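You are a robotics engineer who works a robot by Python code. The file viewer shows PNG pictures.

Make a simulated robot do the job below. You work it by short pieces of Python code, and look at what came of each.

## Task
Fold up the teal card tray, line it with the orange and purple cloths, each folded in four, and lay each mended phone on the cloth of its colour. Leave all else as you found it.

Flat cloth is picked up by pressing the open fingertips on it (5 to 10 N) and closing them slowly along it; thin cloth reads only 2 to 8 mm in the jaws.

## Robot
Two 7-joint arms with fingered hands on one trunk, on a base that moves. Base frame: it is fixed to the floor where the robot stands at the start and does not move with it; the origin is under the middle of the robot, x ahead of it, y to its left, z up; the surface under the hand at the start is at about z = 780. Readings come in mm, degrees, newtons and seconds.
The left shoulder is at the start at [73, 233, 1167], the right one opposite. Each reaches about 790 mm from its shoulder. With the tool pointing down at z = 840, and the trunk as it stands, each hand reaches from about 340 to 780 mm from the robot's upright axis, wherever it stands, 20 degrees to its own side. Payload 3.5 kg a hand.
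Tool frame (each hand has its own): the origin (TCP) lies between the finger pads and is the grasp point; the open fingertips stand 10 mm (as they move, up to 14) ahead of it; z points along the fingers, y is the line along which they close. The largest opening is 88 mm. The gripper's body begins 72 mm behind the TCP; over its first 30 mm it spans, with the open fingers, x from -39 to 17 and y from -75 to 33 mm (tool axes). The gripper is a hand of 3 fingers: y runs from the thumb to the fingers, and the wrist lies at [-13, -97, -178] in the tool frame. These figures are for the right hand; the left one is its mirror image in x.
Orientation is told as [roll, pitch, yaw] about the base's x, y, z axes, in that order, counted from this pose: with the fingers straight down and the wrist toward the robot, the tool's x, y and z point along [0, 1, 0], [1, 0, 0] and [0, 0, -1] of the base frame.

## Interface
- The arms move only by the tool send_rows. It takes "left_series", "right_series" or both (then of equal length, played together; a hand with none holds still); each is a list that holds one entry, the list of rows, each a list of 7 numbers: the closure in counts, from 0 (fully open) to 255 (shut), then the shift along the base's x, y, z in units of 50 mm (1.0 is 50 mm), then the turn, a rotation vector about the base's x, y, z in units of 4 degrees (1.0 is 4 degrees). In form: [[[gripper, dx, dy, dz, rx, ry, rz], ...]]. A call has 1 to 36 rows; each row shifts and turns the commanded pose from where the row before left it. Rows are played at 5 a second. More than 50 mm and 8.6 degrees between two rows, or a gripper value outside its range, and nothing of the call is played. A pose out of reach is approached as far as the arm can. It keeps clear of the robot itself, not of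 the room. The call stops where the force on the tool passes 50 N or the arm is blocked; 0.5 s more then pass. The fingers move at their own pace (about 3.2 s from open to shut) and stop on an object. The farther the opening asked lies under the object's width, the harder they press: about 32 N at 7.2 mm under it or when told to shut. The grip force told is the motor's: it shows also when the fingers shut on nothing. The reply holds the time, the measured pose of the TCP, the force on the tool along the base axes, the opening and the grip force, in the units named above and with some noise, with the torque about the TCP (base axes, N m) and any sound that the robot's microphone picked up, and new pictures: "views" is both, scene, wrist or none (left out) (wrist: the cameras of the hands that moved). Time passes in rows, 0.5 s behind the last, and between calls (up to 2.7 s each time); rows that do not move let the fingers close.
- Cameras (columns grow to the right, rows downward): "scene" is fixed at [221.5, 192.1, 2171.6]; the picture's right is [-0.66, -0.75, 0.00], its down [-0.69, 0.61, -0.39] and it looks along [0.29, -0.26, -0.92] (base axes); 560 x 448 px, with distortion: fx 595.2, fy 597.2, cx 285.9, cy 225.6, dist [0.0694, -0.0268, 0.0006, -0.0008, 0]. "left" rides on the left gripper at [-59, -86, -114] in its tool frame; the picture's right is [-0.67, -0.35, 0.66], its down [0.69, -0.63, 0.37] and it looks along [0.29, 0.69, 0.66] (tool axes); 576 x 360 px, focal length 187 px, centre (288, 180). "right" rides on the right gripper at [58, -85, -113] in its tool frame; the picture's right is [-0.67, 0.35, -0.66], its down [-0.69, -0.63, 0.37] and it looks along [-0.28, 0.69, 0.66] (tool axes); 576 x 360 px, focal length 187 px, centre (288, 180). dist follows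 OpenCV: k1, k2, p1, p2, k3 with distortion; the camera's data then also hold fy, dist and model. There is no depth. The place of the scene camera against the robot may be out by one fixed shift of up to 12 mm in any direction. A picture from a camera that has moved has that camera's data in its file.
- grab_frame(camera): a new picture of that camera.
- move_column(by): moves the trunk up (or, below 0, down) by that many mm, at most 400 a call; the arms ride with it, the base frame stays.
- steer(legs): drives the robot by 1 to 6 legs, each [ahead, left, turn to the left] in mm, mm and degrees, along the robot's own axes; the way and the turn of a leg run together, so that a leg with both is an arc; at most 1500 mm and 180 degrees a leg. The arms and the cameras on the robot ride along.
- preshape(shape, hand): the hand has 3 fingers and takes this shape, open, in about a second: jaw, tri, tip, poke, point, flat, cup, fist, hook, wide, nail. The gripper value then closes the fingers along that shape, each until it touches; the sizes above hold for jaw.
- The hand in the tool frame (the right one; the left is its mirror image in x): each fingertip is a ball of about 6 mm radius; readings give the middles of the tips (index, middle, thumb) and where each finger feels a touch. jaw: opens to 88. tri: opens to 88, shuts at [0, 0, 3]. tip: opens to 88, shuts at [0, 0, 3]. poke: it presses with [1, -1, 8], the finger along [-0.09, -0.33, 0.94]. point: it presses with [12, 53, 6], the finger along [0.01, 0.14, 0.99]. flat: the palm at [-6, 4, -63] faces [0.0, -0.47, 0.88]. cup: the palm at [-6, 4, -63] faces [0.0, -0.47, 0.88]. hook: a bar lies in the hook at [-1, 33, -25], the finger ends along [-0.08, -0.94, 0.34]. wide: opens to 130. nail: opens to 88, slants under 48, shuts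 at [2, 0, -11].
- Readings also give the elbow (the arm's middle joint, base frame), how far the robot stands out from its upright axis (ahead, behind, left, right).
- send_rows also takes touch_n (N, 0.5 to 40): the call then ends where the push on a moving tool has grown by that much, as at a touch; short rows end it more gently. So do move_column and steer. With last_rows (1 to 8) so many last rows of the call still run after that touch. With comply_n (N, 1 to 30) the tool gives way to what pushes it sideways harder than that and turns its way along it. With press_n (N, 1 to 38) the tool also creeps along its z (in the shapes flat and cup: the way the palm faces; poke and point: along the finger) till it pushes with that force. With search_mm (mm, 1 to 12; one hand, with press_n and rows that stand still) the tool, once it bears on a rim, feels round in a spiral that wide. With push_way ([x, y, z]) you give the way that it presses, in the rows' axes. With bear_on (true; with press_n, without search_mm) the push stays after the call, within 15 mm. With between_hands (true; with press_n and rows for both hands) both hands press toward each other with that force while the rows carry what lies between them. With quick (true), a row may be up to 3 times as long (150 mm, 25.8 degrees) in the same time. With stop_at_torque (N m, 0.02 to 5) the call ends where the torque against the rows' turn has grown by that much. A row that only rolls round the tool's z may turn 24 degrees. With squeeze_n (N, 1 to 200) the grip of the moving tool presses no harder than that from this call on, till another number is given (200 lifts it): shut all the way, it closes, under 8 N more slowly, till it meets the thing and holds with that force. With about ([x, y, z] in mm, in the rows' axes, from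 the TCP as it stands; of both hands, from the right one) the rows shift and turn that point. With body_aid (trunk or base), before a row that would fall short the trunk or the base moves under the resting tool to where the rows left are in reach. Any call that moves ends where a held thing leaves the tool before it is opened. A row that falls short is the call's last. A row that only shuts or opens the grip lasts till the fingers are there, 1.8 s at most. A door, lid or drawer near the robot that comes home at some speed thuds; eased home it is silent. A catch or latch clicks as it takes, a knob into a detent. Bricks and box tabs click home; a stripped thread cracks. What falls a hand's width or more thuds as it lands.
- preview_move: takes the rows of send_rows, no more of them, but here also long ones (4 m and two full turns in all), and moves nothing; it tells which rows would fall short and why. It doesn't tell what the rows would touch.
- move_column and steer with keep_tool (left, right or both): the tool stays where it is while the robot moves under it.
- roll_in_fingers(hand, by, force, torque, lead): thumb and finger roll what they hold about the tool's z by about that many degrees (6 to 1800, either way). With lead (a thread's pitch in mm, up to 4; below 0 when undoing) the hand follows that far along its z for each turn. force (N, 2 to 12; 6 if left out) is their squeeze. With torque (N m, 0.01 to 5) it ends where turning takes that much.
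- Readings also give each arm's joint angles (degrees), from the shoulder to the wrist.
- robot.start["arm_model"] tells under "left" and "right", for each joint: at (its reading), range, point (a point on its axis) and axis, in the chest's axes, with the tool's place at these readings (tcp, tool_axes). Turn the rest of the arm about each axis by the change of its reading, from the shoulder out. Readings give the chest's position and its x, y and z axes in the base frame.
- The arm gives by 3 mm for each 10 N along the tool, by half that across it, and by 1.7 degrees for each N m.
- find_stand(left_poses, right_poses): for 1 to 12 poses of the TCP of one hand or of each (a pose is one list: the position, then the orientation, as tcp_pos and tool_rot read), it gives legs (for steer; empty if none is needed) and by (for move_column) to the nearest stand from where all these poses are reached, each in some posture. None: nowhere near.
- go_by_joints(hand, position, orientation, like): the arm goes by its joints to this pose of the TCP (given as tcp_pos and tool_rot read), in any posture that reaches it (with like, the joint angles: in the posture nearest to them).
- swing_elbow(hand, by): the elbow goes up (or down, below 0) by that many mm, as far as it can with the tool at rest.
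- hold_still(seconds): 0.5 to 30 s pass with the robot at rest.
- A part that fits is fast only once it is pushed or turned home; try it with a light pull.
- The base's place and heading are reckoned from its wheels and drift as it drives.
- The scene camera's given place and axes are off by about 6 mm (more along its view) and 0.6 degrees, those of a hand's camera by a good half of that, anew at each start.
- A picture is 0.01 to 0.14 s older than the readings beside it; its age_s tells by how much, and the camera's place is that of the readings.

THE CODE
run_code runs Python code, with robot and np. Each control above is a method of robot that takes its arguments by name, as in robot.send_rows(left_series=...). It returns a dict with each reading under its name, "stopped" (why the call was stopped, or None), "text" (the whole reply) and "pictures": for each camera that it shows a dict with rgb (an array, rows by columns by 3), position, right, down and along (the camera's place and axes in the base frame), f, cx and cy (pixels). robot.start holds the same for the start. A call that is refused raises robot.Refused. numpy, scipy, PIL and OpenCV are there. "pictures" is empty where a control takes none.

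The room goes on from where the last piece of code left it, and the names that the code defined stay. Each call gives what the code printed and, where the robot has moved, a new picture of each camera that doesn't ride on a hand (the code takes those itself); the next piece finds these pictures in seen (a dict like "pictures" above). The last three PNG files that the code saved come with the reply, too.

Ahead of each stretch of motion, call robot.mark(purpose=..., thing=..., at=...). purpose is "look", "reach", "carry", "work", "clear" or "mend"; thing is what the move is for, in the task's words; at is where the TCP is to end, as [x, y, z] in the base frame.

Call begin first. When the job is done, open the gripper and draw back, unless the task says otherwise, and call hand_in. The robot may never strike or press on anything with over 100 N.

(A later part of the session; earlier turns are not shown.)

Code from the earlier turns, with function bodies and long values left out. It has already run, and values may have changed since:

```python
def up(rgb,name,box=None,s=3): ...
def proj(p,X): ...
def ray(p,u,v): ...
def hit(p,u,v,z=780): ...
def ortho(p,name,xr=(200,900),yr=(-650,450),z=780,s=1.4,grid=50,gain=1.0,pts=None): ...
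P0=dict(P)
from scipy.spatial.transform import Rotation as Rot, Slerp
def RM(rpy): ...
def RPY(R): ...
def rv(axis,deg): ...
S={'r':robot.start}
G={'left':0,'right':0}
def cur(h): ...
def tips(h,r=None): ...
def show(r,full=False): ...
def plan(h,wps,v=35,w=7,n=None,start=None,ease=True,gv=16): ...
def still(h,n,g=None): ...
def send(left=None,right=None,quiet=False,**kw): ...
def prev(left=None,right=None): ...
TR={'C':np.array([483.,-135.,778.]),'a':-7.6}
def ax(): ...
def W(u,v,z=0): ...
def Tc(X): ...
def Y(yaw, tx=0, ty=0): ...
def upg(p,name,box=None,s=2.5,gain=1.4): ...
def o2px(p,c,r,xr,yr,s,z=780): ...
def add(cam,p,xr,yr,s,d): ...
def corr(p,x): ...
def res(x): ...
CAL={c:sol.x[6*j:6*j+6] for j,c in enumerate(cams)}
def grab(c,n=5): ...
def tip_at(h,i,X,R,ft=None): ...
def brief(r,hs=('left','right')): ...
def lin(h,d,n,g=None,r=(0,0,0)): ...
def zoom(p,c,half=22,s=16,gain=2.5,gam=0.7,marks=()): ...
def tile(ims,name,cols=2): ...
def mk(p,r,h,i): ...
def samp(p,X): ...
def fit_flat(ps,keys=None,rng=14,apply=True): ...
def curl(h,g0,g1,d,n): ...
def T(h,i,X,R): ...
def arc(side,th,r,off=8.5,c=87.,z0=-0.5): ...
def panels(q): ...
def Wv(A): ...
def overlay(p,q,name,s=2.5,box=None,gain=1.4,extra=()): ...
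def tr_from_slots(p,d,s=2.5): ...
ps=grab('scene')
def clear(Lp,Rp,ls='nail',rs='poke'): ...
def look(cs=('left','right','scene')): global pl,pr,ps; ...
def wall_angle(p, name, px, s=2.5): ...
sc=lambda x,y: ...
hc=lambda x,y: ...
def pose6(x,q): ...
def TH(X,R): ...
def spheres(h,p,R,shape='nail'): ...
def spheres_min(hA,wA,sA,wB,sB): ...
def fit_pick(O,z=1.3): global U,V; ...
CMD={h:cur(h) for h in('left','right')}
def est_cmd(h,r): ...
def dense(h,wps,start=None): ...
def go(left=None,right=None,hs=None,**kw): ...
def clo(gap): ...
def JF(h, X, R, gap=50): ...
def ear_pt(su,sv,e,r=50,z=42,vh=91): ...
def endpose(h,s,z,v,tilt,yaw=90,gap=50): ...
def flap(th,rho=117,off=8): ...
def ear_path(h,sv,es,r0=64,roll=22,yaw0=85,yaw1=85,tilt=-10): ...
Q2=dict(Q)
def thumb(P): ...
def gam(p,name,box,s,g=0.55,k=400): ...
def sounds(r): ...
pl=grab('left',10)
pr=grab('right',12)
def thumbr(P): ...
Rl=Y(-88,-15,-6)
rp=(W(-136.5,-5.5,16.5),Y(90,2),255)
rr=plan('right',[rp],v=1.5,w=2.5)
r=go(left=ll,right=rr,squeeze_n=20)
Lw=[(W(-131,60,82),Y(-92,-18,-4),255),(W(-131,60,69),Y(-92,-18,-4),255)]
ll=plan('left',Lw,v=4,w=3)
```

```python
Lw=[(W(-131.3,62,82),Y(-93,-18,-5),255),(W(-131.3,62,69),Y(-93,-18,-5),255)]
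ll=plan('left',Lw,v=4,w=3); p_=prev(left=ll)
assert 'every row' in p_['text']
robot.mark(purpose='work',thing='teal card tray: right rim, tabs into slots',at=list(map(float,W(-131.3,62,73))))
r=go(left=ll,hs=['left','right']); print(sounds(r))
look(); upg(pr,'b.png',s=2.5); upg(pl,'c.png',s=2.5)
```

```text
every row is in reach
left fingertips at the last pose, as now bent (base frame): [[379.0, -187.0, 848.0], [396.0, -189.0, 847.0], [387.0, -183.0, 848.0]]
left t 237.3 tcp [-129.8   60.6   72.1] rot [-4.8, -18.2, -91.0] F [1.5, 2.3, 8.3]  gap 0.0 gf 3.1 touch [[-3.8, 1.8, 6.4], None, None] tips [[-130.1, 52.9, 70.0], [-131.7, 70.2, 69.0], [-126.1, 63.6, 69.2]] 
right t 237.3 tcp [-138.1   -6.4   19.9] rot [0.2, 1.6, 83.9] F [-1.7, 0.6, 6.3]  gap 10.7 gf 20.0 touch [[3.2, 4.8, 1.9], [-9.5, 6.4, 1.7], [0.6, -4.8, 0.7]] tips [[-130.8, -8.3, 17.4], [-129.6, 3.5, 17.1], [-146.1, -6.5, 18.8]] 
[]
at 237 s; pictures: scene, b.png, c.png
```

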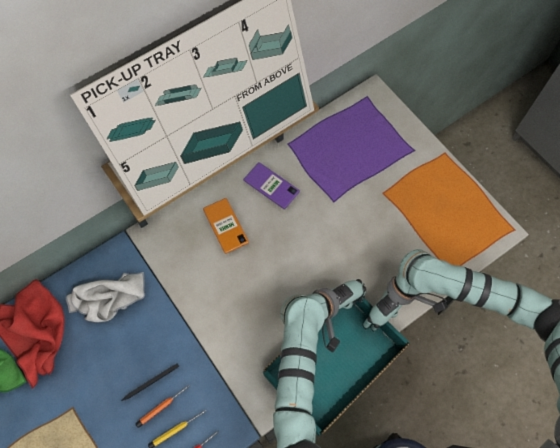

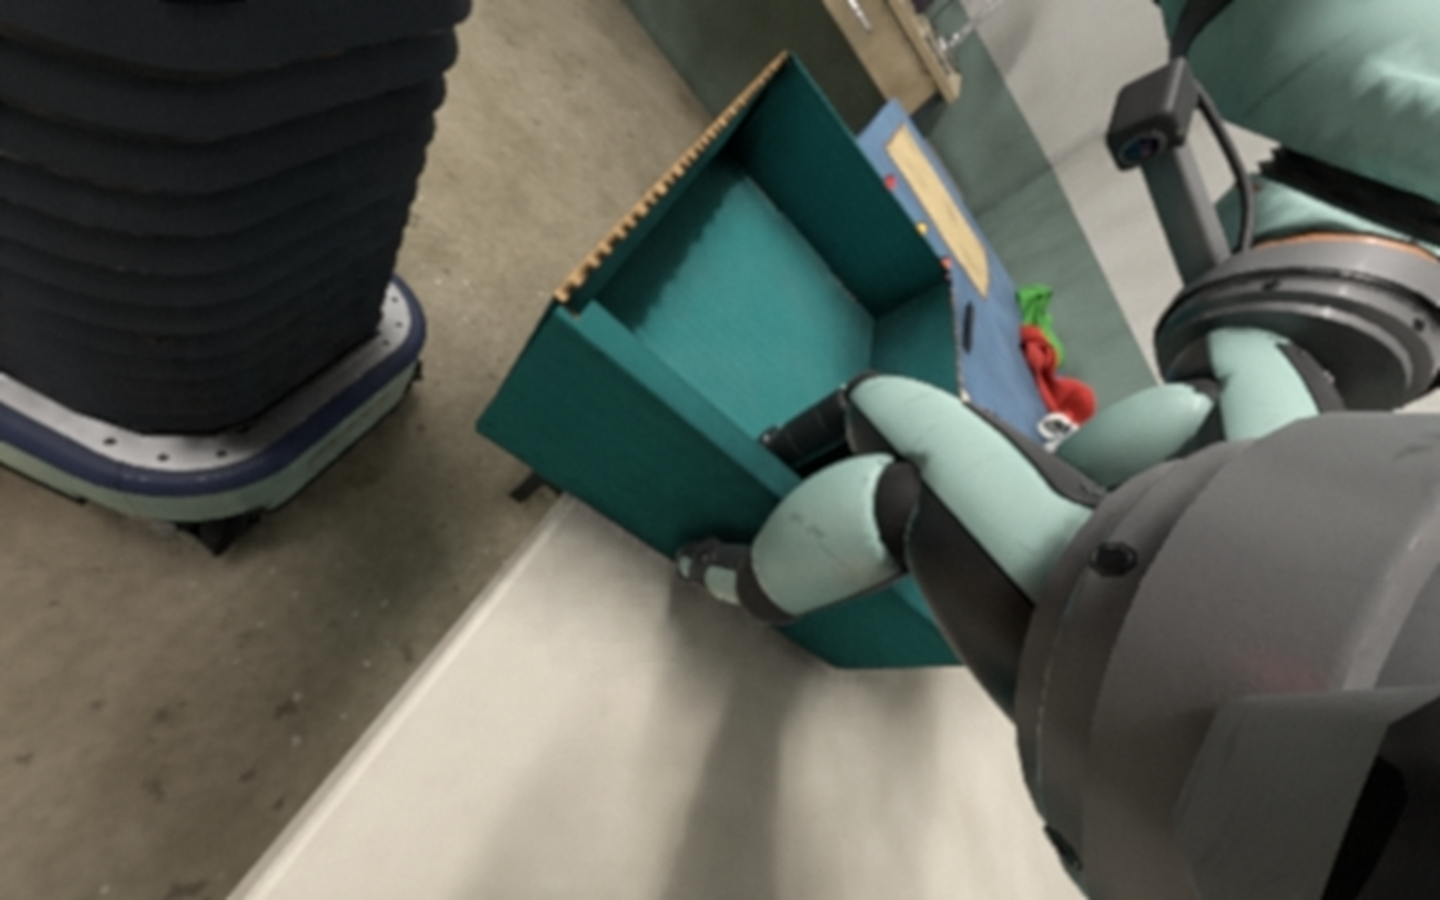

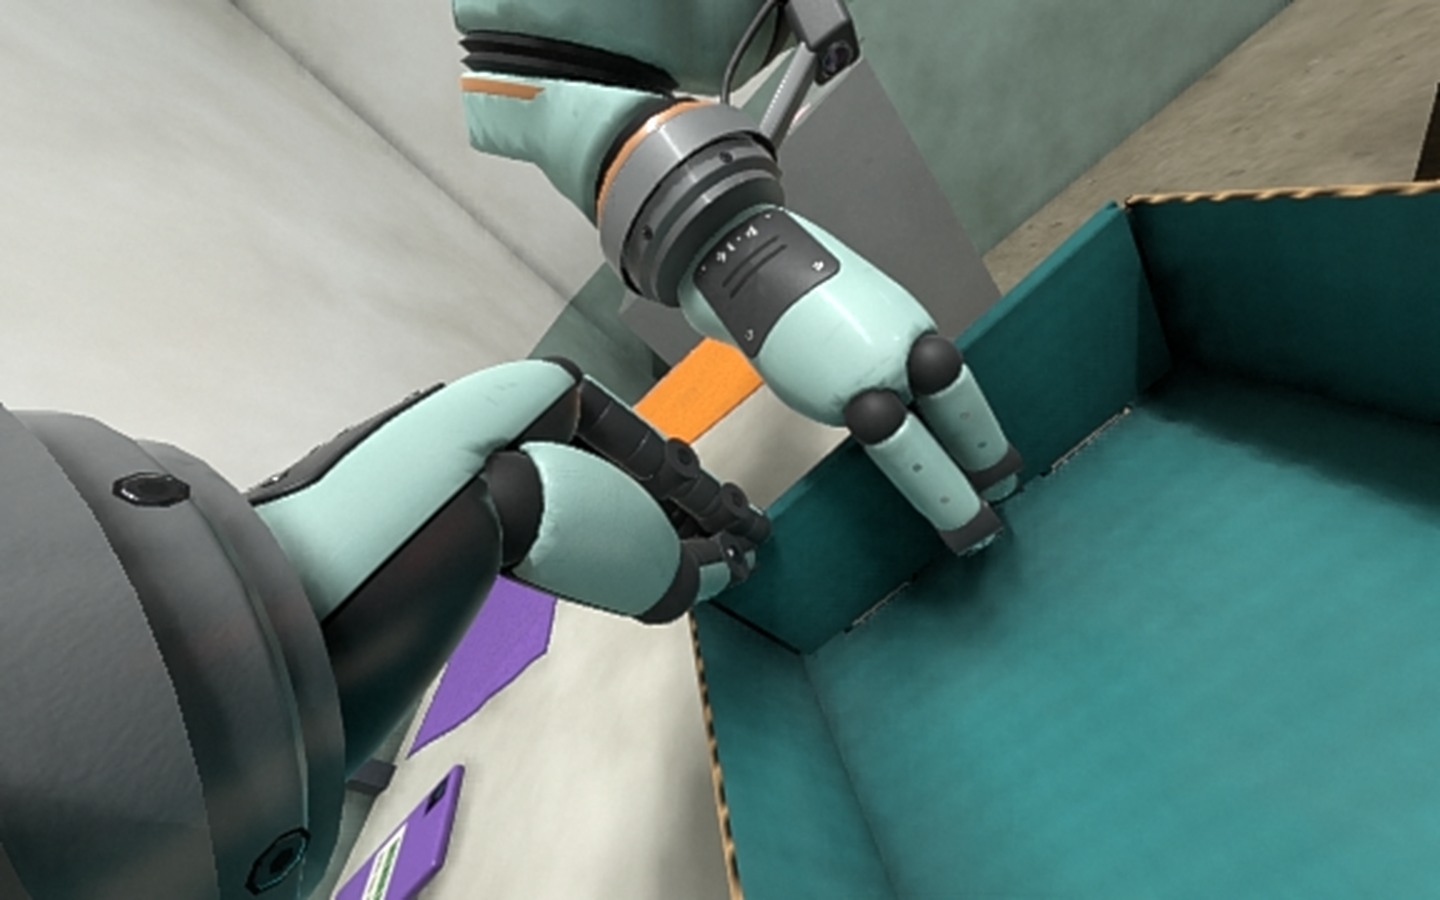

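```python
U,V=ax()
ll=lin('left',-U*3.5+np.array([0,0,-1]),2,255)+lin('left',-U*0.5+np.array([0,0,-4]),3,255); p_=prev(left=ll)
assert 'every row' in p_['text']
r=go(left=ll,hs=['left','right']); print(sounds(r))
look(); upg(pl,'c.png',s=4,box=(250,60,520,300),gain=1.8)
```

```text
every row is in reach
left fingertips at the last pose, as now bent (base frame): [[379.0, -190.0, 843.0], [396.0, -191.0, 842.0], [388.0, -186.0, 843.0]]
left t 239.1 tcp [-133.5   60.7   72.1] rot [-5.0, -18.4, -91.0] F [-0.1, 7.2, 20.4]  gap 0.0 gf 2.7 touch [[-5.8, 1.8, 7.8], None, None] tips [[-133.8, 53.0, 70.0], [-134.3, 70.5, 69.3], [-129.0, 62.4, 70.9]] 
right t 239.1 tcp [-138.4   -6.5   19.9] rot [0.2, 1.6, 83.8] F [-0.3, -0.5, 5.6]  gap 10.5 gf 20.0 touch [[2.8, 3.8, 1.7], [-9.6, 5.7, 1.9], [0.4, -4.8, 1.0]] tips [[-131.1, -8.4, 17.4], [-129.9, 3.4, 17.1], [-146.4, -6.6, 18.8]] 
  >> ['heard: click, click']
['heard: click, click']
at 239 s; pictures: scene, c.png
```

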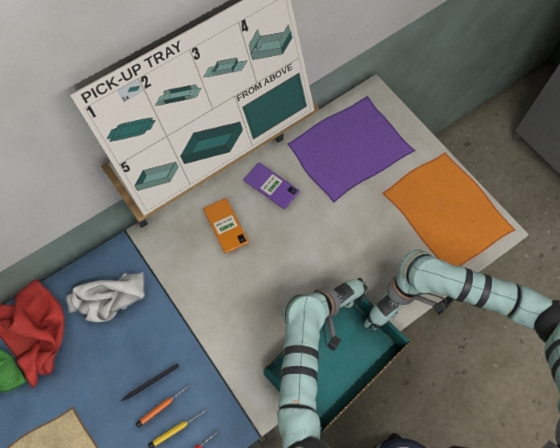

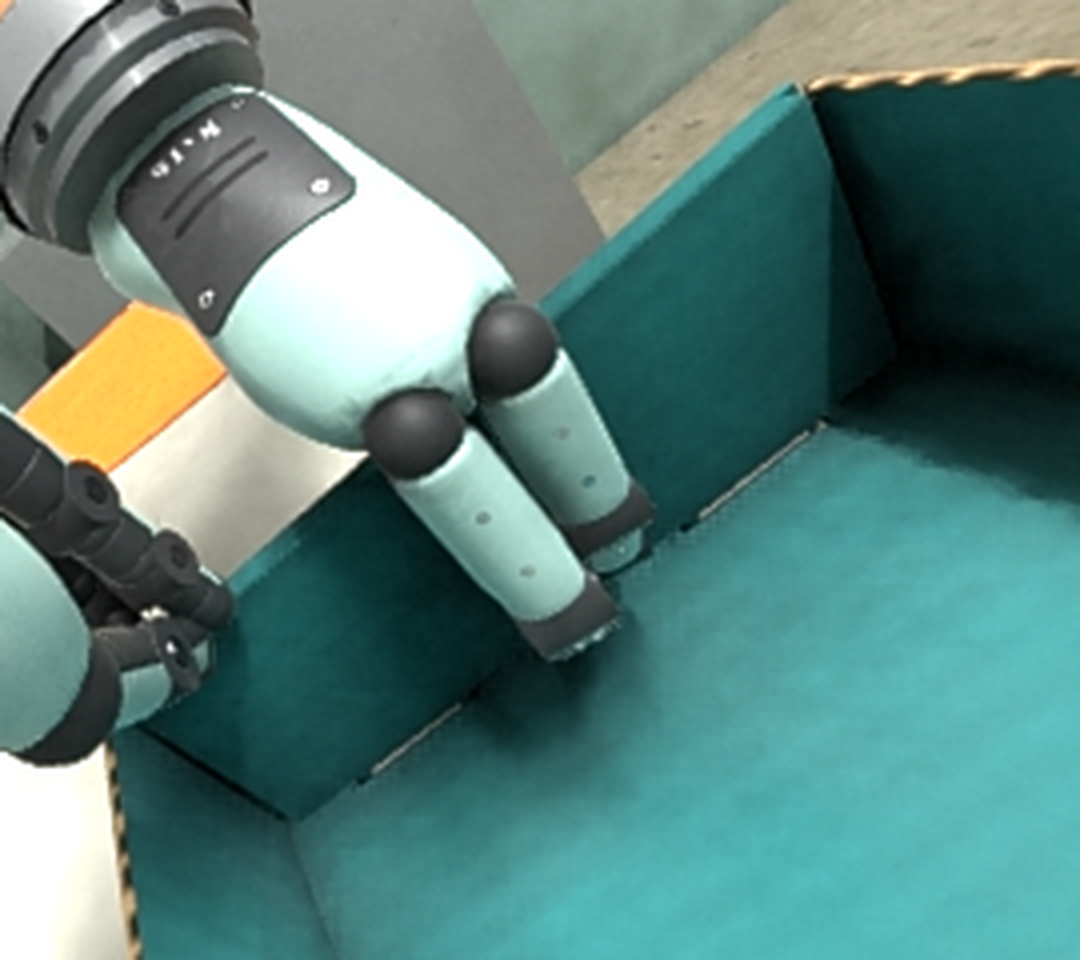

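```python
pR,RR=cur('right'); print(Tc(pR),Tc(CMD['right'][0]),TR)
Cn=np.array([432.,-165,781]); an=-5.0
Un=np.array([-np.sin(np.radians(an)),np.cos(np.radians(an)),0]); Vn=np.array([np.cos(np.radians(an)),np.sin(np.radians(an)),0])
tgt=Cn-135.5*Un-6.5*Vn+[0,0,19.5]
yw=RPY(RR)[2]+(an-TR['a'])-4
Rw=[(tgt,RM([0,1.5,yw]),255)]; print(tgt,yw)
rr=still('right',2,255)+lin('right',[0,0,19.5-Tc(CMD['right'][0])[2]],1,255)
rr+=plan('right',Rw,v=13,w=2,start=(np.r_[CMD['right'][0][:2],781+19.5],CMD['right'][1]))
Lw=[(CMD['left'][0]+[-3,12,40],CMD['left'][1],235),(np.array([340,-70,935.]),RM([-6,-10,-62]),190),(np.array([330,10,940.]),RM([-8,0,-15]),clo(40))]
ll=plan('left',Lw,v=24,w=6); print(len(ll),len(rr)); p_=prev(left=ll,right=rr)
```

```text
[-138.4   -6.5   19.9] [-139.5   -6.3   16.5] {'C': array([322. , -58.2, 781. ]), 'a': np.float64(1.8564345507126712)}
[ 413.7 -299.4  800.5] 72.94356544928732
18 16
every row is in reach
left fingertips at the last pose, as now bent (base frame): [[326.0, 4.0, 938.0], [330.0, 21.0, 937.0], [324.0, 14.0, 940.0]]
right fingertips at the last pose, as now bent (base frame): [[413.0, -291.0, 800.0], [426.0, -292.0, 800.0], [413.0, -306.0, 801.0]]
at 239 s; pictures: scene
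```

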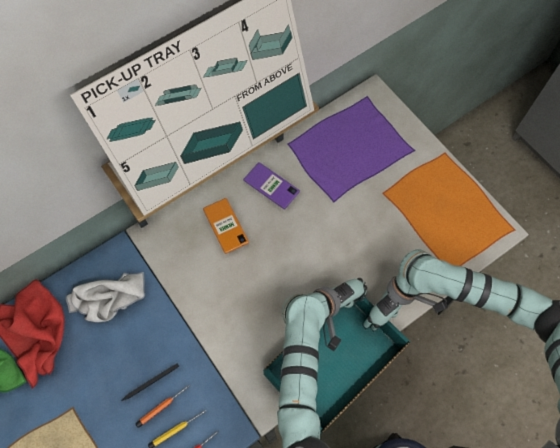

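```python
def track(h,rows,start=None):
    p,R=start or CMD[h]; out=[]
    for q in rows:
        p=p+np.array(q[1:4])*50; R=Rot.from_rotvec(np.radians(np.array(q[4:7])*4)).as_matrix()@R; out.append((p,R,q[0]))
    return out
def minclear(ll,rr,ls='shut',rs='shut',sl=None,sr=None):
    a=track('left',ll,sl); b=track('right',rr,sr); n=max(len(a),len(b)); a+=[a[-1]]*(n-len(a)); b+=[b[-1]]*(n-len(b))
    return [int(clear(x,y,ls,rs)[0]) for x,y in zip(a,b)]
rr=still('right',1,255)+rr
mc=minclear(ll,rr); print(mc); assert min(mc)>8
robot.mark(purpose='carry',thing='teal card tray: back onto the table',at=list(map(float,tgt)))
r=go(left=ll,right=rr); print(sounds(r))
TR['C']=Cn.copy(); TR['a']=an; Q2.update(R2=85,R3=95)
look(); overlay(ps,Q2,'a.png',s=4.5,box=(190,210,490,448),gain=1.0); overlay(pr,Q2,'b.png',s=2.5); overlay(pl,Q2,'c.png',s=2.5)
```

```text
[15, 15, 14, 17, 28, 51, 78, 104, 126, 145, 166, 186, 206, 226, 244, 259, 267, 269]
left t 243.8 tcp [ 69.4   8.5 159.8] rot [-7.5, 0.3, -15.1] F [-0.1, -0.3, 0.7]  gap 39.1 gf 0.1 touch None tips [[56.2, 30.0, 156.7], [69.9, 35.4, 154.3], [77.8, -16.4, 157.7]] 
right t 243.8 tcp [-243.6   84.4   20.5] rot [0.3, 1.0, 73.1] F [0.3, 0.2, 0.8]  gap 10.3 gf 19.9 touch [[2.8, 4.9, 2.3], [-8.7, 6.4, 2.7], [0.1, -5.4, 1.2]] tips [[-234.8, 83.7, 18.6], [-237.0, 95.6, 17.8], [-250.8, 82.0, 19.8]] 
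[]
at 244 s; pictures: scene, a.png, b.png, c.png
```

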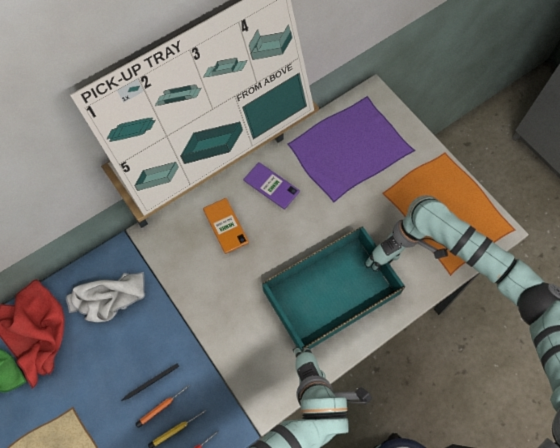

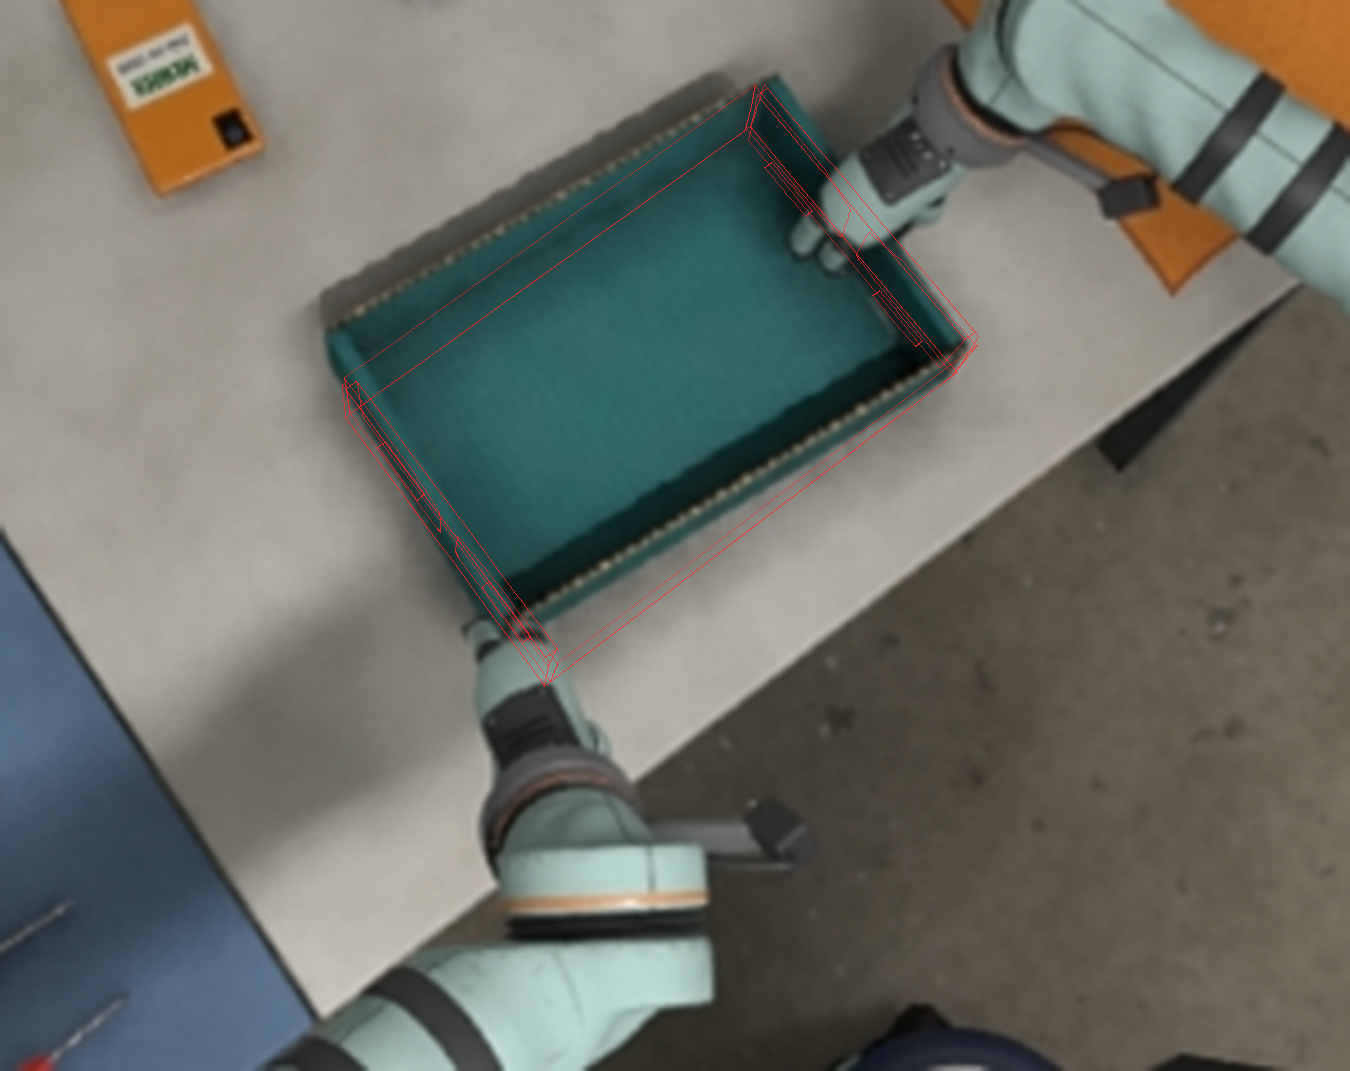

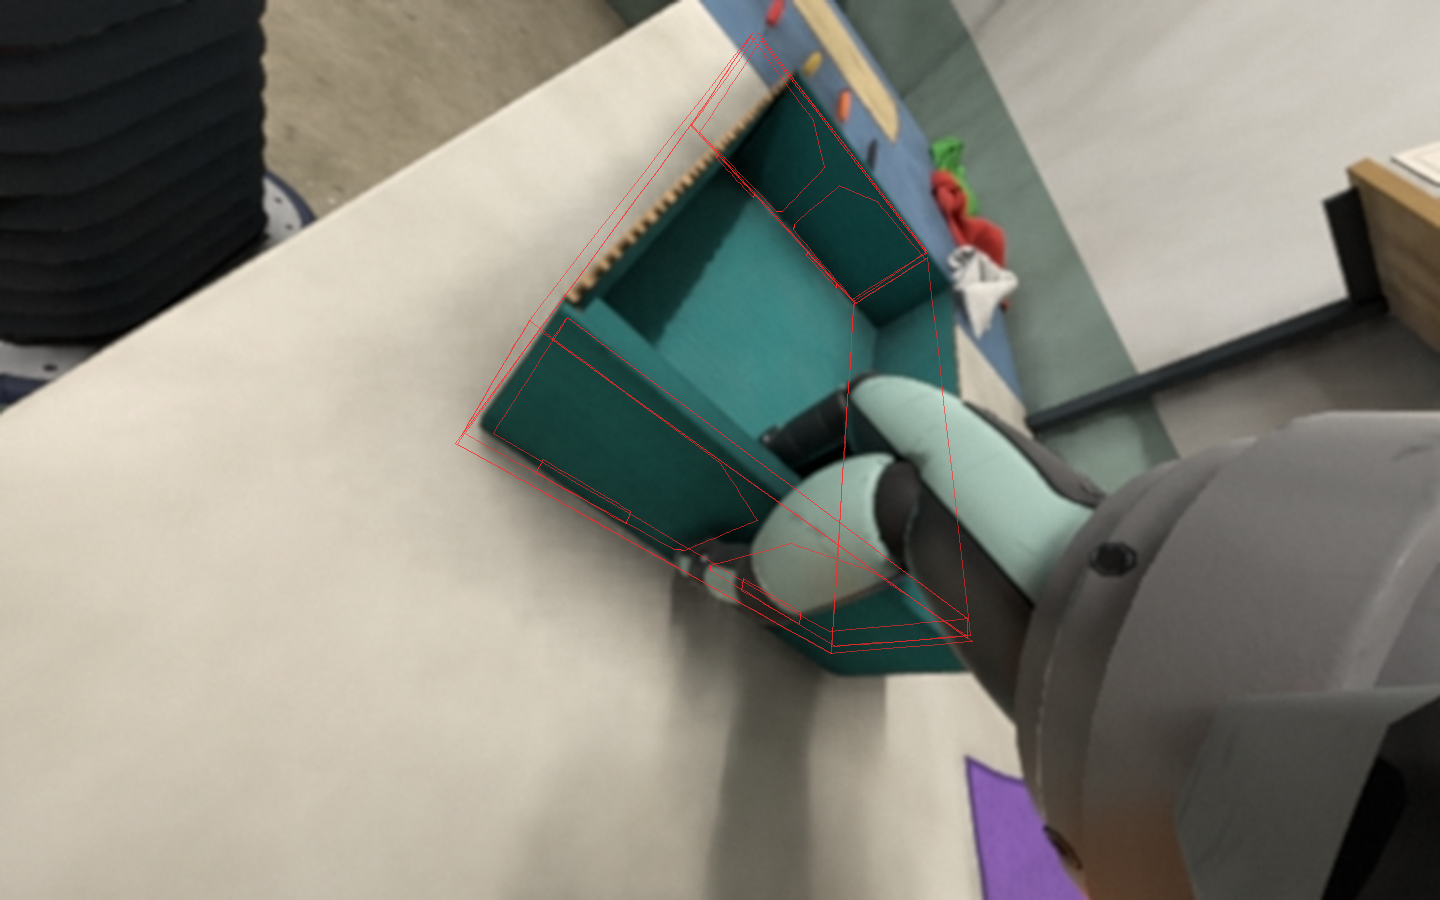

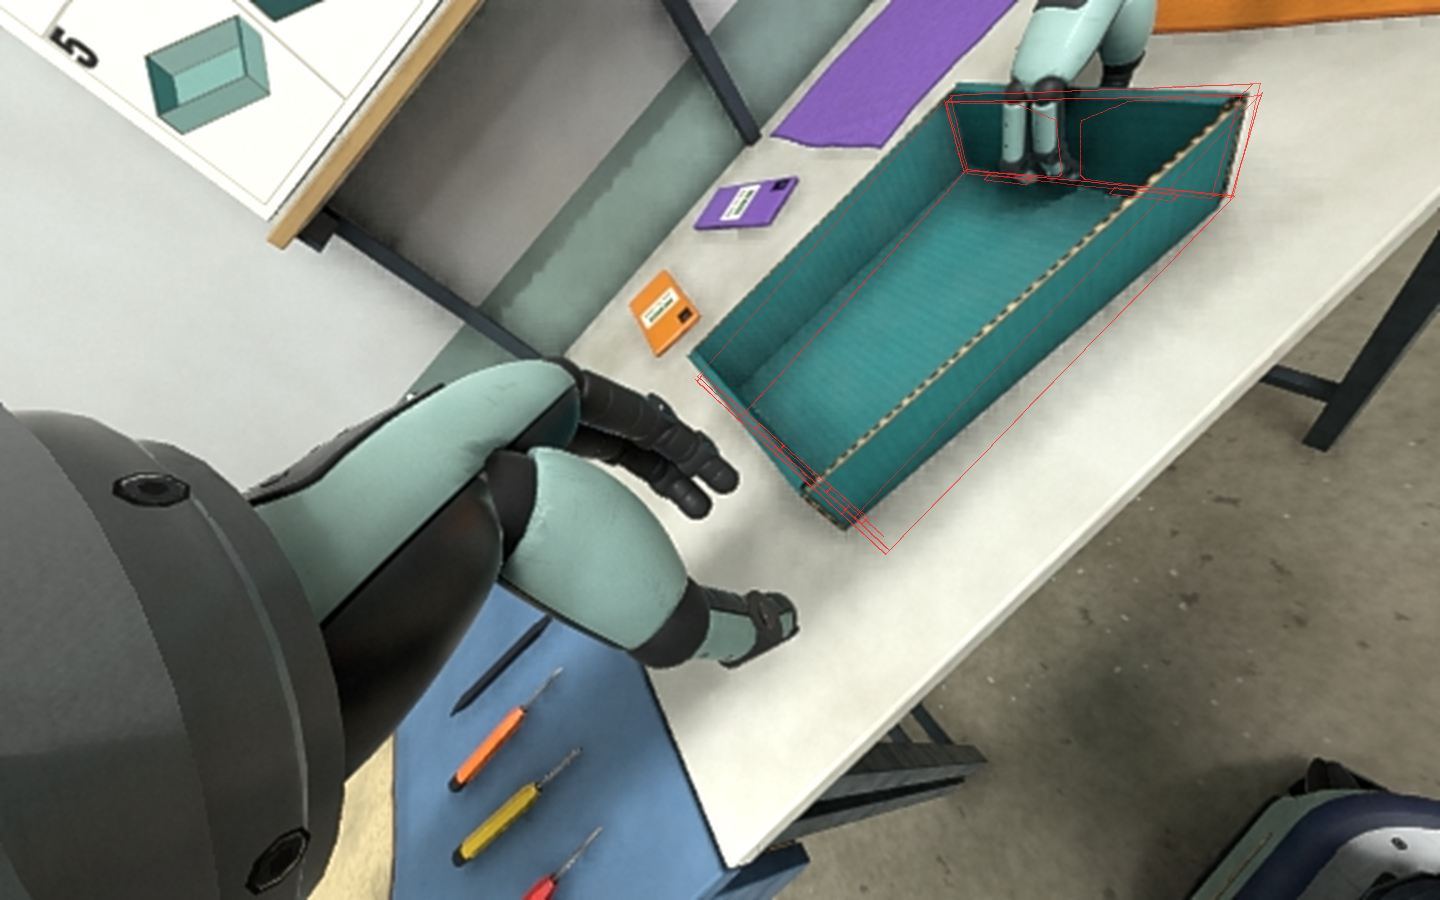

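```python
fit_pick([(pl,(138.5,86.5,63),hc(690,355),1),(pl,(-138.5,86.5,63),hc(957,84),.4),(pl,(135.3,-88,61),hc(810,488),1),(pl,(138.5,-87,-1),hc(848,530),1),(pr,(-135.3,-88,61),hc(568,297),1),(pr,(-140,-86.5,-1),hc(481,425),1),(ps,(138.5,86.5,63),sc(328,332),.5),(ps,(-138.5,86.5,63),sc(778,73),.5),(ps,(-135.3,-88,61),sc(962,350),.5)])
print('leg foot',hit(pl,*hc(1318,447),0),hit(ps,*sc(1110,460),0))
print('base front',hit(pl,*hc(1310,790),230),hit(pl,*hc(1190,895),230))
print(robot.start.keys()); print(robot.start['text'][:3000])
ortho(ps,'a.png',(200,900),(-720,180),779.5,1.4,50,1.1,())
```

```text
{'C': array([ 447. , -168.2,  781. ]), 'a': np.float64(-10.67055671886405)} [-1.2 -0.7  0.6 -0.1  1.4 -1.9 -0.6 -1.1  0.3  3.7  0.8  3.8 -0.8  0.5 -0.3 -0.1 -0.4  0.2]
leg foot [ 264.8 -605.5    0. ] [ 262.7 -606.2    0. ]
base front [ 102.5 -112.4  230. ] [117.3  50.2 230. ]
dict_keys(['stopped', 'text', 't', 'left_tcp_pos', 'left_tool_rot', 'left_force', 'left_wrist_torque', 'left_finger_gap', 'left_grasp_force', 'left_shape', 'left_fingertips', 'left_joint angles', 'left_elbow', 'right_tcp_pos', 'right_tool_rot', 'right_force', 'right_wrist_torque', 'right_finger_gap', 'right_grasp_force', 'right_shape', 'right_fingertips', 'right_joint angles', 'right_elbow', 'trunk travel left (down, up)', 'robot x, y, heading', 'stands out', 'chest position', 'chest axes', 'pictures', 'arm_model'])
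t: 0.0
left_tcp_pos: [469.6, 30.1, 1083.7]
left_tool_rot: [0.0, 0.1, -0.1]
left_force: [0.0, 0.0, 0.0]
left_wrist_torque: [0.0, 0.0, 0.0]
left_finger_gap: 87.8
left_grasp_force: 0.1
left_shape: jaw
left_fingertips: [[-4.8, 48.8, 2.5], [9.4, 49.4, 2.6], [-0.7, -50.3, 0.9]]
left_joint angles: [105.8, 47.4, -69.9, 115.1, 106.6, -112.0, 126.6]
left_elbow: [348.0, 330.0, 1248.0]
right_tcp_pos: [444.5, -358.4, 1001.1]
right_tool_rot: [0.0, 0.1, 0.0]
right_force: [0.0, 0.0, 0.0]
right_wrist_torque: [0.0, 0.0, 0.0]
right_finger_gap: 87.6
right_grasp_force: 0.2
right_shape: jaw
right_fingertips: [[4.6, 48.5, 1.5], [-9.0, 50.0, 3.1], [0.0, -49.8, 1.2]]
right_joint angles: [43.1, 106.3, -36.7, 127.8, 89.2, -60.8, 68.4]
right_elbow: [109.0, -526.0, 1233.0]
trunk travel left (down, up): [-227.0, 227.0]
robot x, y, heading: [2.0, -0.1, 0.1]
stands out: [530.0, 230.0, 380.0, 600.0]
chest position: [14.7, -1.4, 1150.1]
chest axes: [[0.9901, 0.0002, -0.1401], [0.0, 1.0, 0.0012], [0.1401, -0.0012, 0.9901]]
at 244 s; pictures: a.png
```

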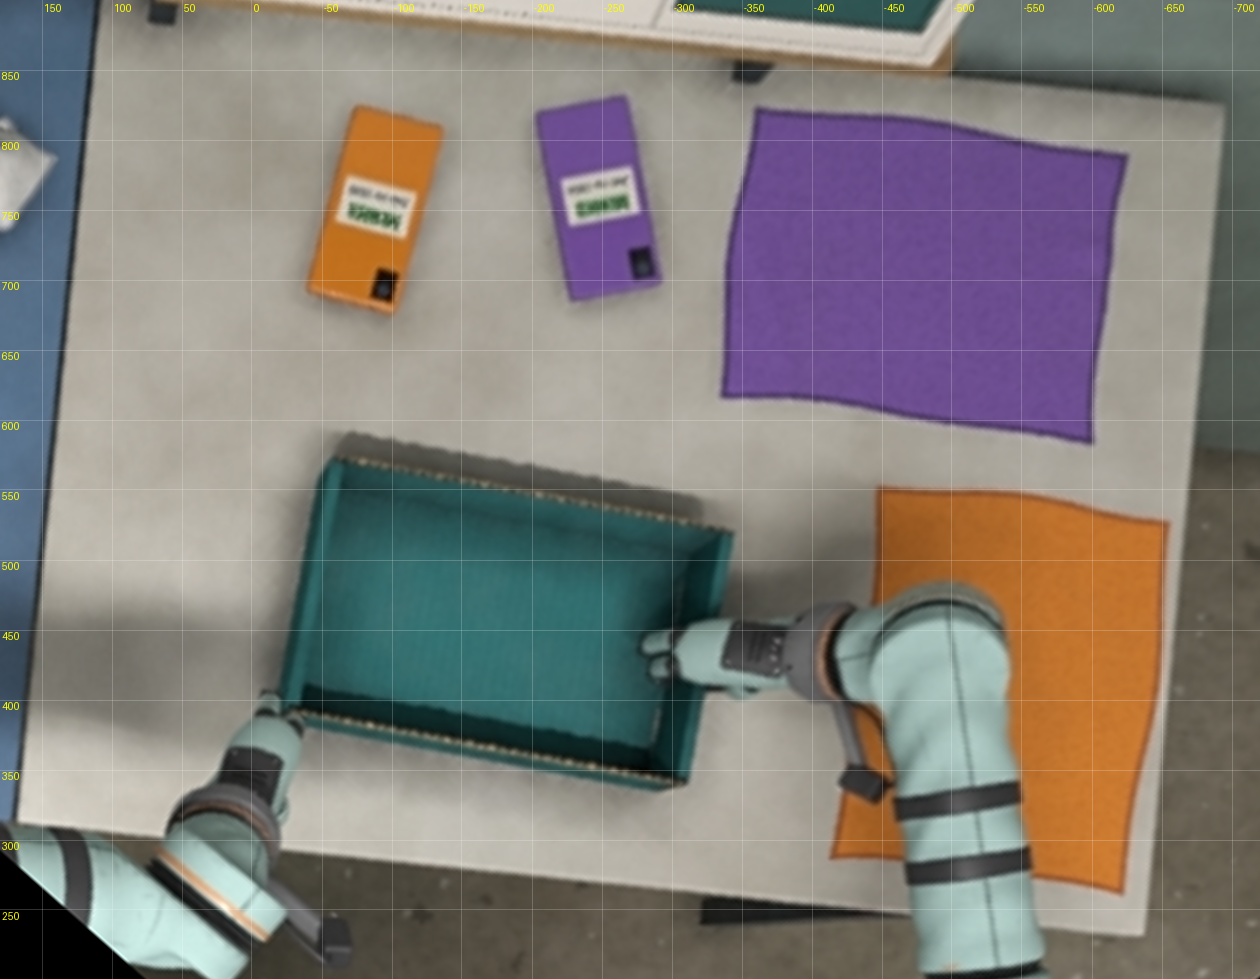

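```python
def tri(obs):
    A=np.zeros((3,3)); b=np.zeros(3)
    for p,uv in obs:
        d=np.asarray(ray(p,*uv),float).ravel(); d/=np.linalg.norm(d); M=np.eye(3)-np.outer(d,d); A+=M; b+=M@p['position']
    X=np.linalg.solve(A,b); return X,[np.round(proj(p,X)-uv,1) for p,uv in obs]
upg(ps,'a.png',box=(90,80,340,250),s=5,gain=1.0)
print(tri([(pl,hc(283,248)),(pr,hc(1352,163))]))
print(tri([(pl,hc(268,238)),(pr,hc(1367,158))]))
print(tri([(pl,hc(283,248)),(pr,hc(1350,175))]))
```

```text
(array([ 752.6,   87.1, 1070. ]), [array([-0.8, -0.9]), array([-1.5,  0.5])])
(array([ 756. ,   87.6, 1078.7]), [array([-0.2, -0.2]), array([-0.4,  0.1])])
(array([ 765.9,   89.8, 1069.7]), [array([-0.5, -0.6]), array([-1. ,  0.3])])
at 244 s; pictures: a.png
```

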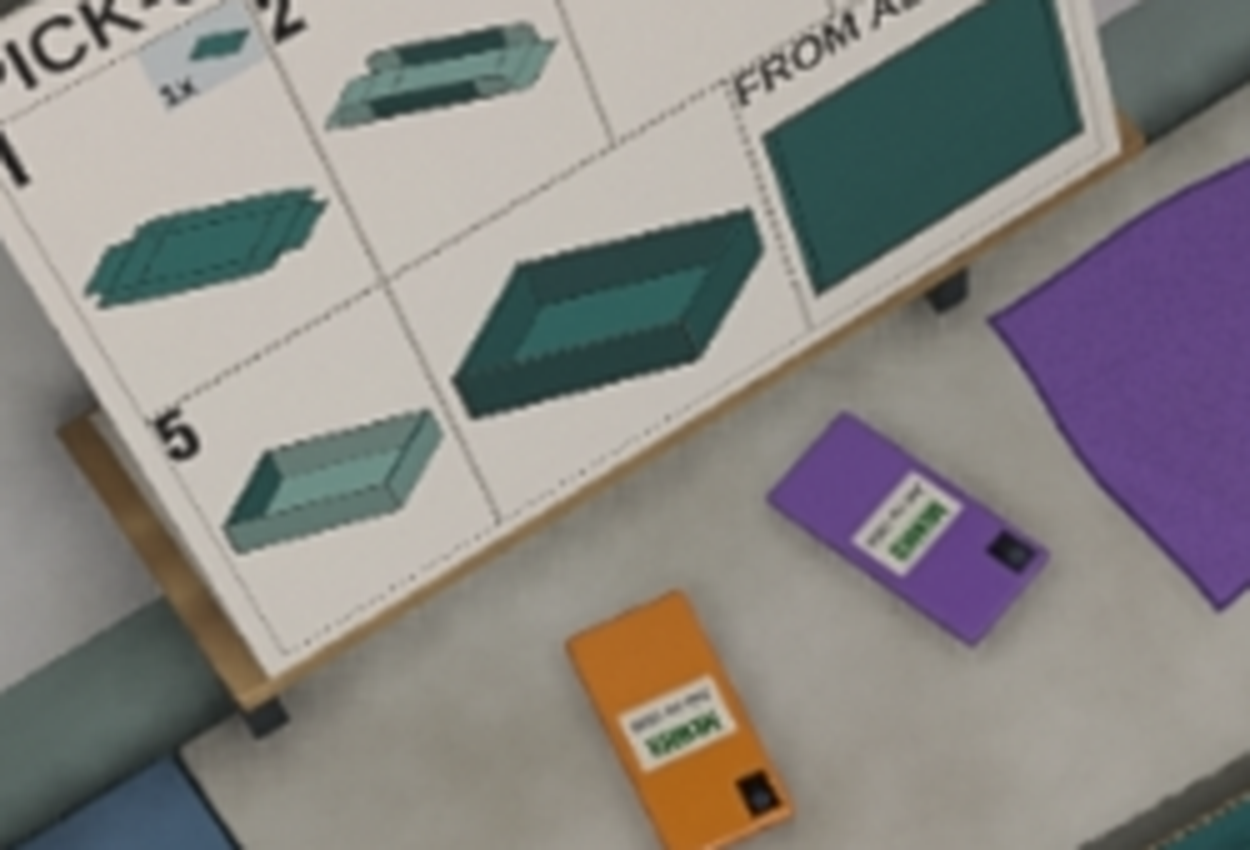

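```python
U,V=ax()
def P6(p,rpy): return [float(x) for x in p]+[float(x) for x in rpy]
Lp=[P6((417,-456,788),(-10,0,-7)),P6((715,-378,788),(-3,-8,-7)),P6((370,-440,795),(-10,-25,-7)),P6((395,-510,790),(0,0,-97)),P6(W(-20,-45,15),(0,0,-100)),P6(W(-110,-45,125),(0,0,-100)),P6(W(110,-35,150),(0,0,-100))]
Rp=[P6((398,-613,788),(10,0,-7)),P6((691,-588,788),(3,-8,-7)),P6((355,-600,795),(10,-25,-7)),P6((500,-520,790),(0,0,83)),P6(W(-20,45,15),(0,0,80)),P6(W(-110,45,125),(0,0,80)),P6(W(110,35,150),(0,0,80))]
r_=robot.find_stand(left_poses=Lp,right_poses=Rp); print(r_['text'])
r_=robot.find_stand(left_poses=Lp[:6],right_poses=Rp[:6]); print(r_['text'])
print(robot.start['arm_model']['right'])
```

```text
legs: None
by: None
legs: None
by: None
{'at': [43.12, 106.32, -36.72, 127.84, 89.19, -60.83, 68.37], 'range': [[-66.0, 170.0], [-23.0, 147.0], [-147.0, 147.0], [2.0, 144.0], [-164.0, 164.0], [-164.0, 164.0], [-172.0, 172.0]], 'point': [[36.6, -171.7, 1.1], [50.2, -237.5, 6.3], [51.0, -324.0, 32.2], [81.7, -524.8, 95.5], [170.8, -489.1, 95.6], [322.2, -368.5, 77.8], [361.1, -368.6, 39.0]], 'axis': [[-0.001, -0.955, 0.2966], [-0.7281, -0.2027, -0.6548], [0.0094, -0.9582, 0.2861], [-0.114, 0.2832, 0.9523], [0.7788, 0.6206, -0.0914], [0.9222, -0.3192, 0.2182], [0.7088, -0.0013, -0.7054]], 'slides': [False, False, False, False, False, False, False], 'tcp': [443.2, -356.1, -84.5], 'tool_axes': [[0.0003, 1.0, -0.0015], [0.9899, -0.0001, 0.1415], [0.1415, -0.0015, -0.9899]]}
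at 244 s; pictures: scene
```

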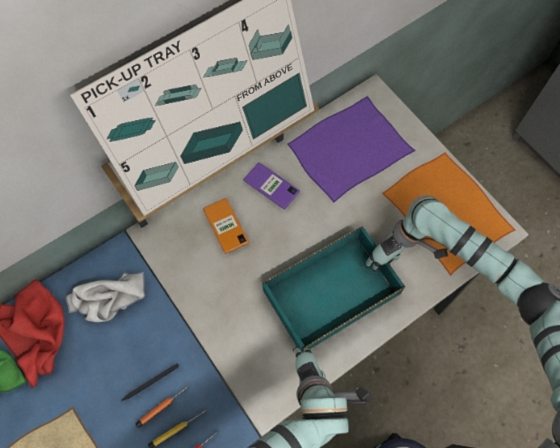

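```python
def fs(L,R_):
    a={}
    if L: a['left_poses']=L
    if R_: a['right_poses']=R_
    r_=robot.find_stand(**a); x,y,hd=S['r']['robot x, y, heading']
    if r_['legs'] is None: return None
    for a_,l_,t_ in r_['legs']:
        # arc
        th=np.radians(hd); t=np.radians(t_)
        if abs(t)>1e-6: M=np.array([[np.sin(t),-(1-np.cos(t))],[1-np.cos(t),np.sin(t)]])/t
        else: M=np.eye(2)
        d=M@np.array([a_,l_]); x+=np.cos(th)*d[0]-np.sin(th)*d[1]; y+=np.sin(th)*d[0]+np.cos(th)*d[1]; hd+=t_
    return r_['legs'],r_['by'],np.round([x,y,hd])
for nm,idx in [('o1',[0,2]),('o1+o2',[0,2,3]),('p1',[1]),('o1+p1',[0,1,2]),('o1+p1+o2',[0,1,2,3]),('tray',[4,5]),('tray2',[4,5,6]),('o2+tray',[3,4,5]),('o1+o2+tray',[0,2,3,4,5]),('p1+o2+tray',[1,3,4,5])]:
    print(nm,fs([Lp[i] for i in idx],[Rp[i] for i in idx]))
```

```text
o1 ([[150.0, -225.0, 0.0]], -100.0, array([  21., -213.,   -0.]))
o1+o2 ([[150.0, -225.0, 0.0], [0.0, 0.0, -15.0]], -100.0, array([  21., -213.,  -15.]))
p1 ([[225.0, -225.0, 0.0], [0.0, 0.0, -15.0]], -100.0, array([  96., -213.,  -15.]))
o1+p1 ([[225.0, -375.0, 0.0]], 0.0, array([  96., -363.,   -0.]))
o1+p1+o2 ([[225.0, -375.0, 0.0]], 0.0, array([  96., -363.,   -0.]))
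tray ([[150.0, -75.0, 0.0]], 0.0, array([ 22., -63.,  -0.]))
tray2 ([[150.0, -75.0, 0.0]], 0.0, array([ 22., -63.,  -0.]))
o2+tray ([[75.0, -300.0, 0.0]], -200.0, array([ -54., -288.,   -0.]))
o1+o2+tray ([[150.0, -225.0, 0.0]], -100.0, array([  21., -213.,   -0.]))
p1+o2+tray ([[225.0, -225.0, 0.0]], -100.0, array([  96., -213.,   -0.]))
at 244 s; pictures: scene
```

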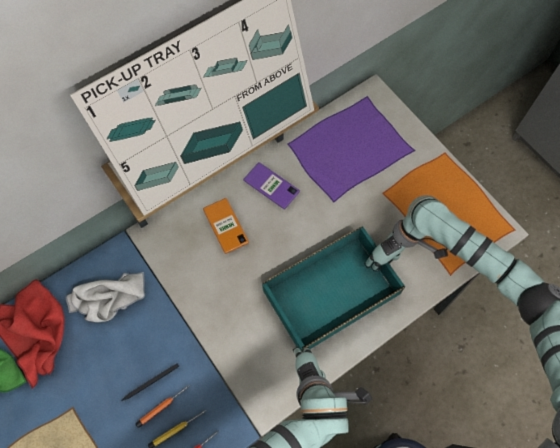

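```python
import cv2
def topview(p,xr,yr,z,s=2):
    xs=np.arange(xr[1],xr[0],-1/s); ys=np.arange(yr[1],yr[0],-1/s); XX,YY=np.meshgrid(xs,ys,indexing='ij')
    uv=proj(p,np.stack([XX,YY,np.full_like(XX,z)],-1).reshape(-1,3)).reshape(*XX.shape,2).astype(np.float32)
    uv=np.nan_to_num(uv,nan=-10)
    return cv2.remap(np.asarray(p['rgb'],np.float32),uv[...,0],uv[...,1],cv2.INTER_CUBIC),XX,YY
def cmask(im,col):
    R_,G_,B_=im[...,0],im[...,1],im[...,2]; t=R_+G_+B_+1
    return ((R_-B_)/t>0.22) if col=='orange' else (((B_-G_)/t>0.085)&(R_>G_))
def clothgeo(p,col,xr,yr,z=782):
    im,XX,YY=topview(p,xr,yr,z); m=cmask(im,col).astype(np.uint8)
    n,lab,st,_=cv2.connectedComponentsWithStats(m); m=(lab==1+np.argmax(st[1:,4]))
    P=np.c_[XX[m],YY[m]]; c=P.mean(0); (cx,cy),(w,h),an_=cv2.minAreaRect(P.astype(np.float32))
    an_=(an_+45)%90-45; e1=np.array([np.cos(np.radians(an_)),np.sin(np.radians(an_))]); e2=np.array([-e1[1],e1[0]])
    a=(P-c)@e1; b=(P-c)@e2
    cor=[P[np.argmax(sa*a+sb*b)] for sa,sb in((1,1),(1,-1),(-1,-1),(-1,1))]
    return dict(c=c,ang=an_,area=m.sum()/4,a=a,b=b,e1=e1,e2=e2,cor=np.array(cor),P=P)
p0=corr(P0['scene'],CAL['scene'])
for col,xr,yr in[('orange',(230,580),(-690,-380)),('purple',(570,840),(-660,-315))]:
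    g=clothgeo(p0,col,xr,yr); print(col,g['c'],g['ang'],g['area'],g['cor'].round(0).tolist())
    for b0 in np.linspace(g['b'].min()+22,g['b'].max()-22,5):
        k=abs(g['b']-b0)<2; print('  b',round(b0),'a from',g['a'][k].min().round(),'to',g['a'][k].max().round(),'mid',(g['c']+b0*g['e2']+g['e1']*(g['a'][k].min()+g['a'][k].max())/2).round())
    k=abs(g['a'])<2; print('  mid-line ends',g['b'][k].min(),g['b'][k].max())
    globals()['geo_'+col]=g
```

```text
orange [ 358.7 -500.4] -7.471565246582031 24137.0 [[542.0, -448.0], [532.0, -477.0], [264.0, -619.0], [290.0, -414.0]]
  b -109 a from -77.0 to -28.0 mid [ 292. -602.]
  b -68 a from -76.0 to 5.0 mid [ 315. -563.]
  b -27 a from -78.0 to 22.0 mid [ 327. -523.]
  b 14 a from -76.0 to 98.0 mid [ 372. -488.]
  b 56 a from -78.0 to 171.0 mid [ 412. -451.]
  mid-line ends -76.95404059680867 76.42110586841899
purple [ 707.1 -476.2] -7.1250152587890625 55332.0 [[822.0, -360.0], [788.0, -622.0], [586.0, -597.0], [619.0, -336.0]]
  b -114 a from -105.0 to 101.0 mid [ 691. -589.]
  b -57 a from -105.0 to 102.0 mid [ 699. -532.]
  b 1 a from -104.0 to 107.0 mid [ 709. -476.]
  b 58 a from -100.0 to 105.0 mid [ 717. -418.]
  b 116 a from -106.0 to 101.0 mid [ 719. -361.]
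  mid-line ends -133.92969872855082 137.830404731626
at 244 s; pictures: none, as the robot has not moved
```

```python
base0=np.array(S['r']['robot x, y, heading']); stand=np.array([35.,-290,-5])
def rot2(a): a=np.radians(a); return np.array([[np.cos(a),-np.sin(a),0],[np.sin(a),np.cos(a),0],[0,0,1]])
def before(p,R,b0,b1):   # where a pose must be now so that it is at (p,R) after the drive from b0 to b1
    M=rot2(b0[2]-b1[2]); return M@(np.asarray(p,float)-[b1[0],b1[1],0])+[b0[0],b0[1],0],M@R
g44=clo(44)
Lt=before((417,-451,945),RM([-5,0,-7]),base0,stand); Rt=before((398,-620,945),RM([5,0,-7]),base0,stand); print(Lt[0],Rt[0])
p,R=CMD['right']
Rw=[(p+[0,0,6],R,clo(34)),(p+[0,0,75],R,clo(38)),(np.array([345,-295,925.]),RM([3,0,40]),g44),(*Rt,g44)]
rr=still('right',1,clo(20))+still('right',1,clo(32))+plan('right',Rw,v=30,w=7,gv=255)
for q in rr[2:]: q[0]=min(q[0],clo(33))
ll=still('left',5,G['left'])+plan('left',[(*Lt,g44)],n=len(rr)-5)
print(len(rr),minclear(ll,rr,'open','open')); p_=prev(left=ll,right=rr)
```

```text
[ 266.2 -115.8  945. ] [ 261.7 -285.8  945. ]
18 [245, 245, 244, 238, 231, 225, 218, 209, 199, 191, 184, 157, 129, 101, 74, 47, 27, 18]
every row is in reach
left fingertips at the last pose, as now bent (base frame): [[289.0, -120.0, 941.0], [291.0, -106.0, 940.0], [237.0, -112.0, 943.0]]
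right fingertips at the last pose, as now bent (base frame): [[270.0, -282.0, 945.0], [272.0, -294.0, 944.0], [254.0, -285.0, 946.0]]
at 244 s; pictures: scene
```

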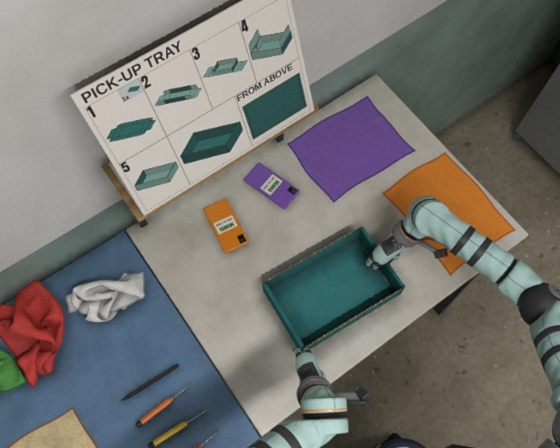

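```python
assert 'every row' in p_['text']
robot.mark(purpose='clear',thing='teal card tray',at=list(map(float,Rt[0])))
r=go(left=ll,right=rr); print(sounds(r))
look(); overlay(ps,Q2,'a.png',s=4.5,box=(230,130,530,368),gain=1.0); upg(pr,'b.png',s=2.5); upg(pl,'c.png',s=2.5)
g=geo_orange=clothgeo(ps,'orange',(230,580),(-690,-380)); print(g['c'],g['ang'],g['area'],g['cor'].round(0).tolist())
for b0 in np.linspace(g['b'].min()+22,g['b'].max()-22,5):
    k=abs(g['b']-b0)<2; print('  b',round(b0),'a from',g['a'][k].min().round(),'to',g['a'][k].max().round(),'mid',(g['c']+b0*g['e2']+g['e1']*(g['a'][k].min()+g['a'][k].max())/2).round())
k=abs(g['a'])<2; print('  mid-line ends',g['b'][k].min(),g['b'][k].max())
```

```text
left t 249.0 tcp [  18.8 -189.5  164.2] rot [-4.7, 0.3, -2.1] F [1.5, 2.2, 0.4]  gap 42.4 gf 0.1 touch None tips [[17.7, -162.1, 160.5], [30.9, -163.1, 159.6], [13.9, -216.9, 162.8]] 
right t 249.0 tcp [-149.  -160.1  166.2] rot [5.1, -0.4, -1.8] F [1.1, 0.4, -0.4]  gap 42.9 gf 0.0 touch None tips [[-139.7, -134.4, 162.7], [-154.1, -130.0, 162.6], [-152.6, -187.3, 164.3]] 
[]
[ 411.2 -536.4] -6.96697998046875 55663.25 [[552.0, -448.0], [526.0, -652.0], [264.0, -619.0], [294.0, -417.0]]
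  b -87 a from -135.0 to 130.0 mid [ 398. -622.]
  b -44 a from -133.0 to 134.0 mid [ 406. -580.]
  b -1 a from -134.0 to 138.0 mid [ 413. -537.]
  b 42 a from -133.0 to 135.0 mid [ 418. -495.]
  b 85 a from -134.0 to 131.0 mid [ 420. -452.]
  mid-line ends -108.06589545742666 104.15484647598467
at 249 s; pictures: scene, a.png, b.png, c.png
```

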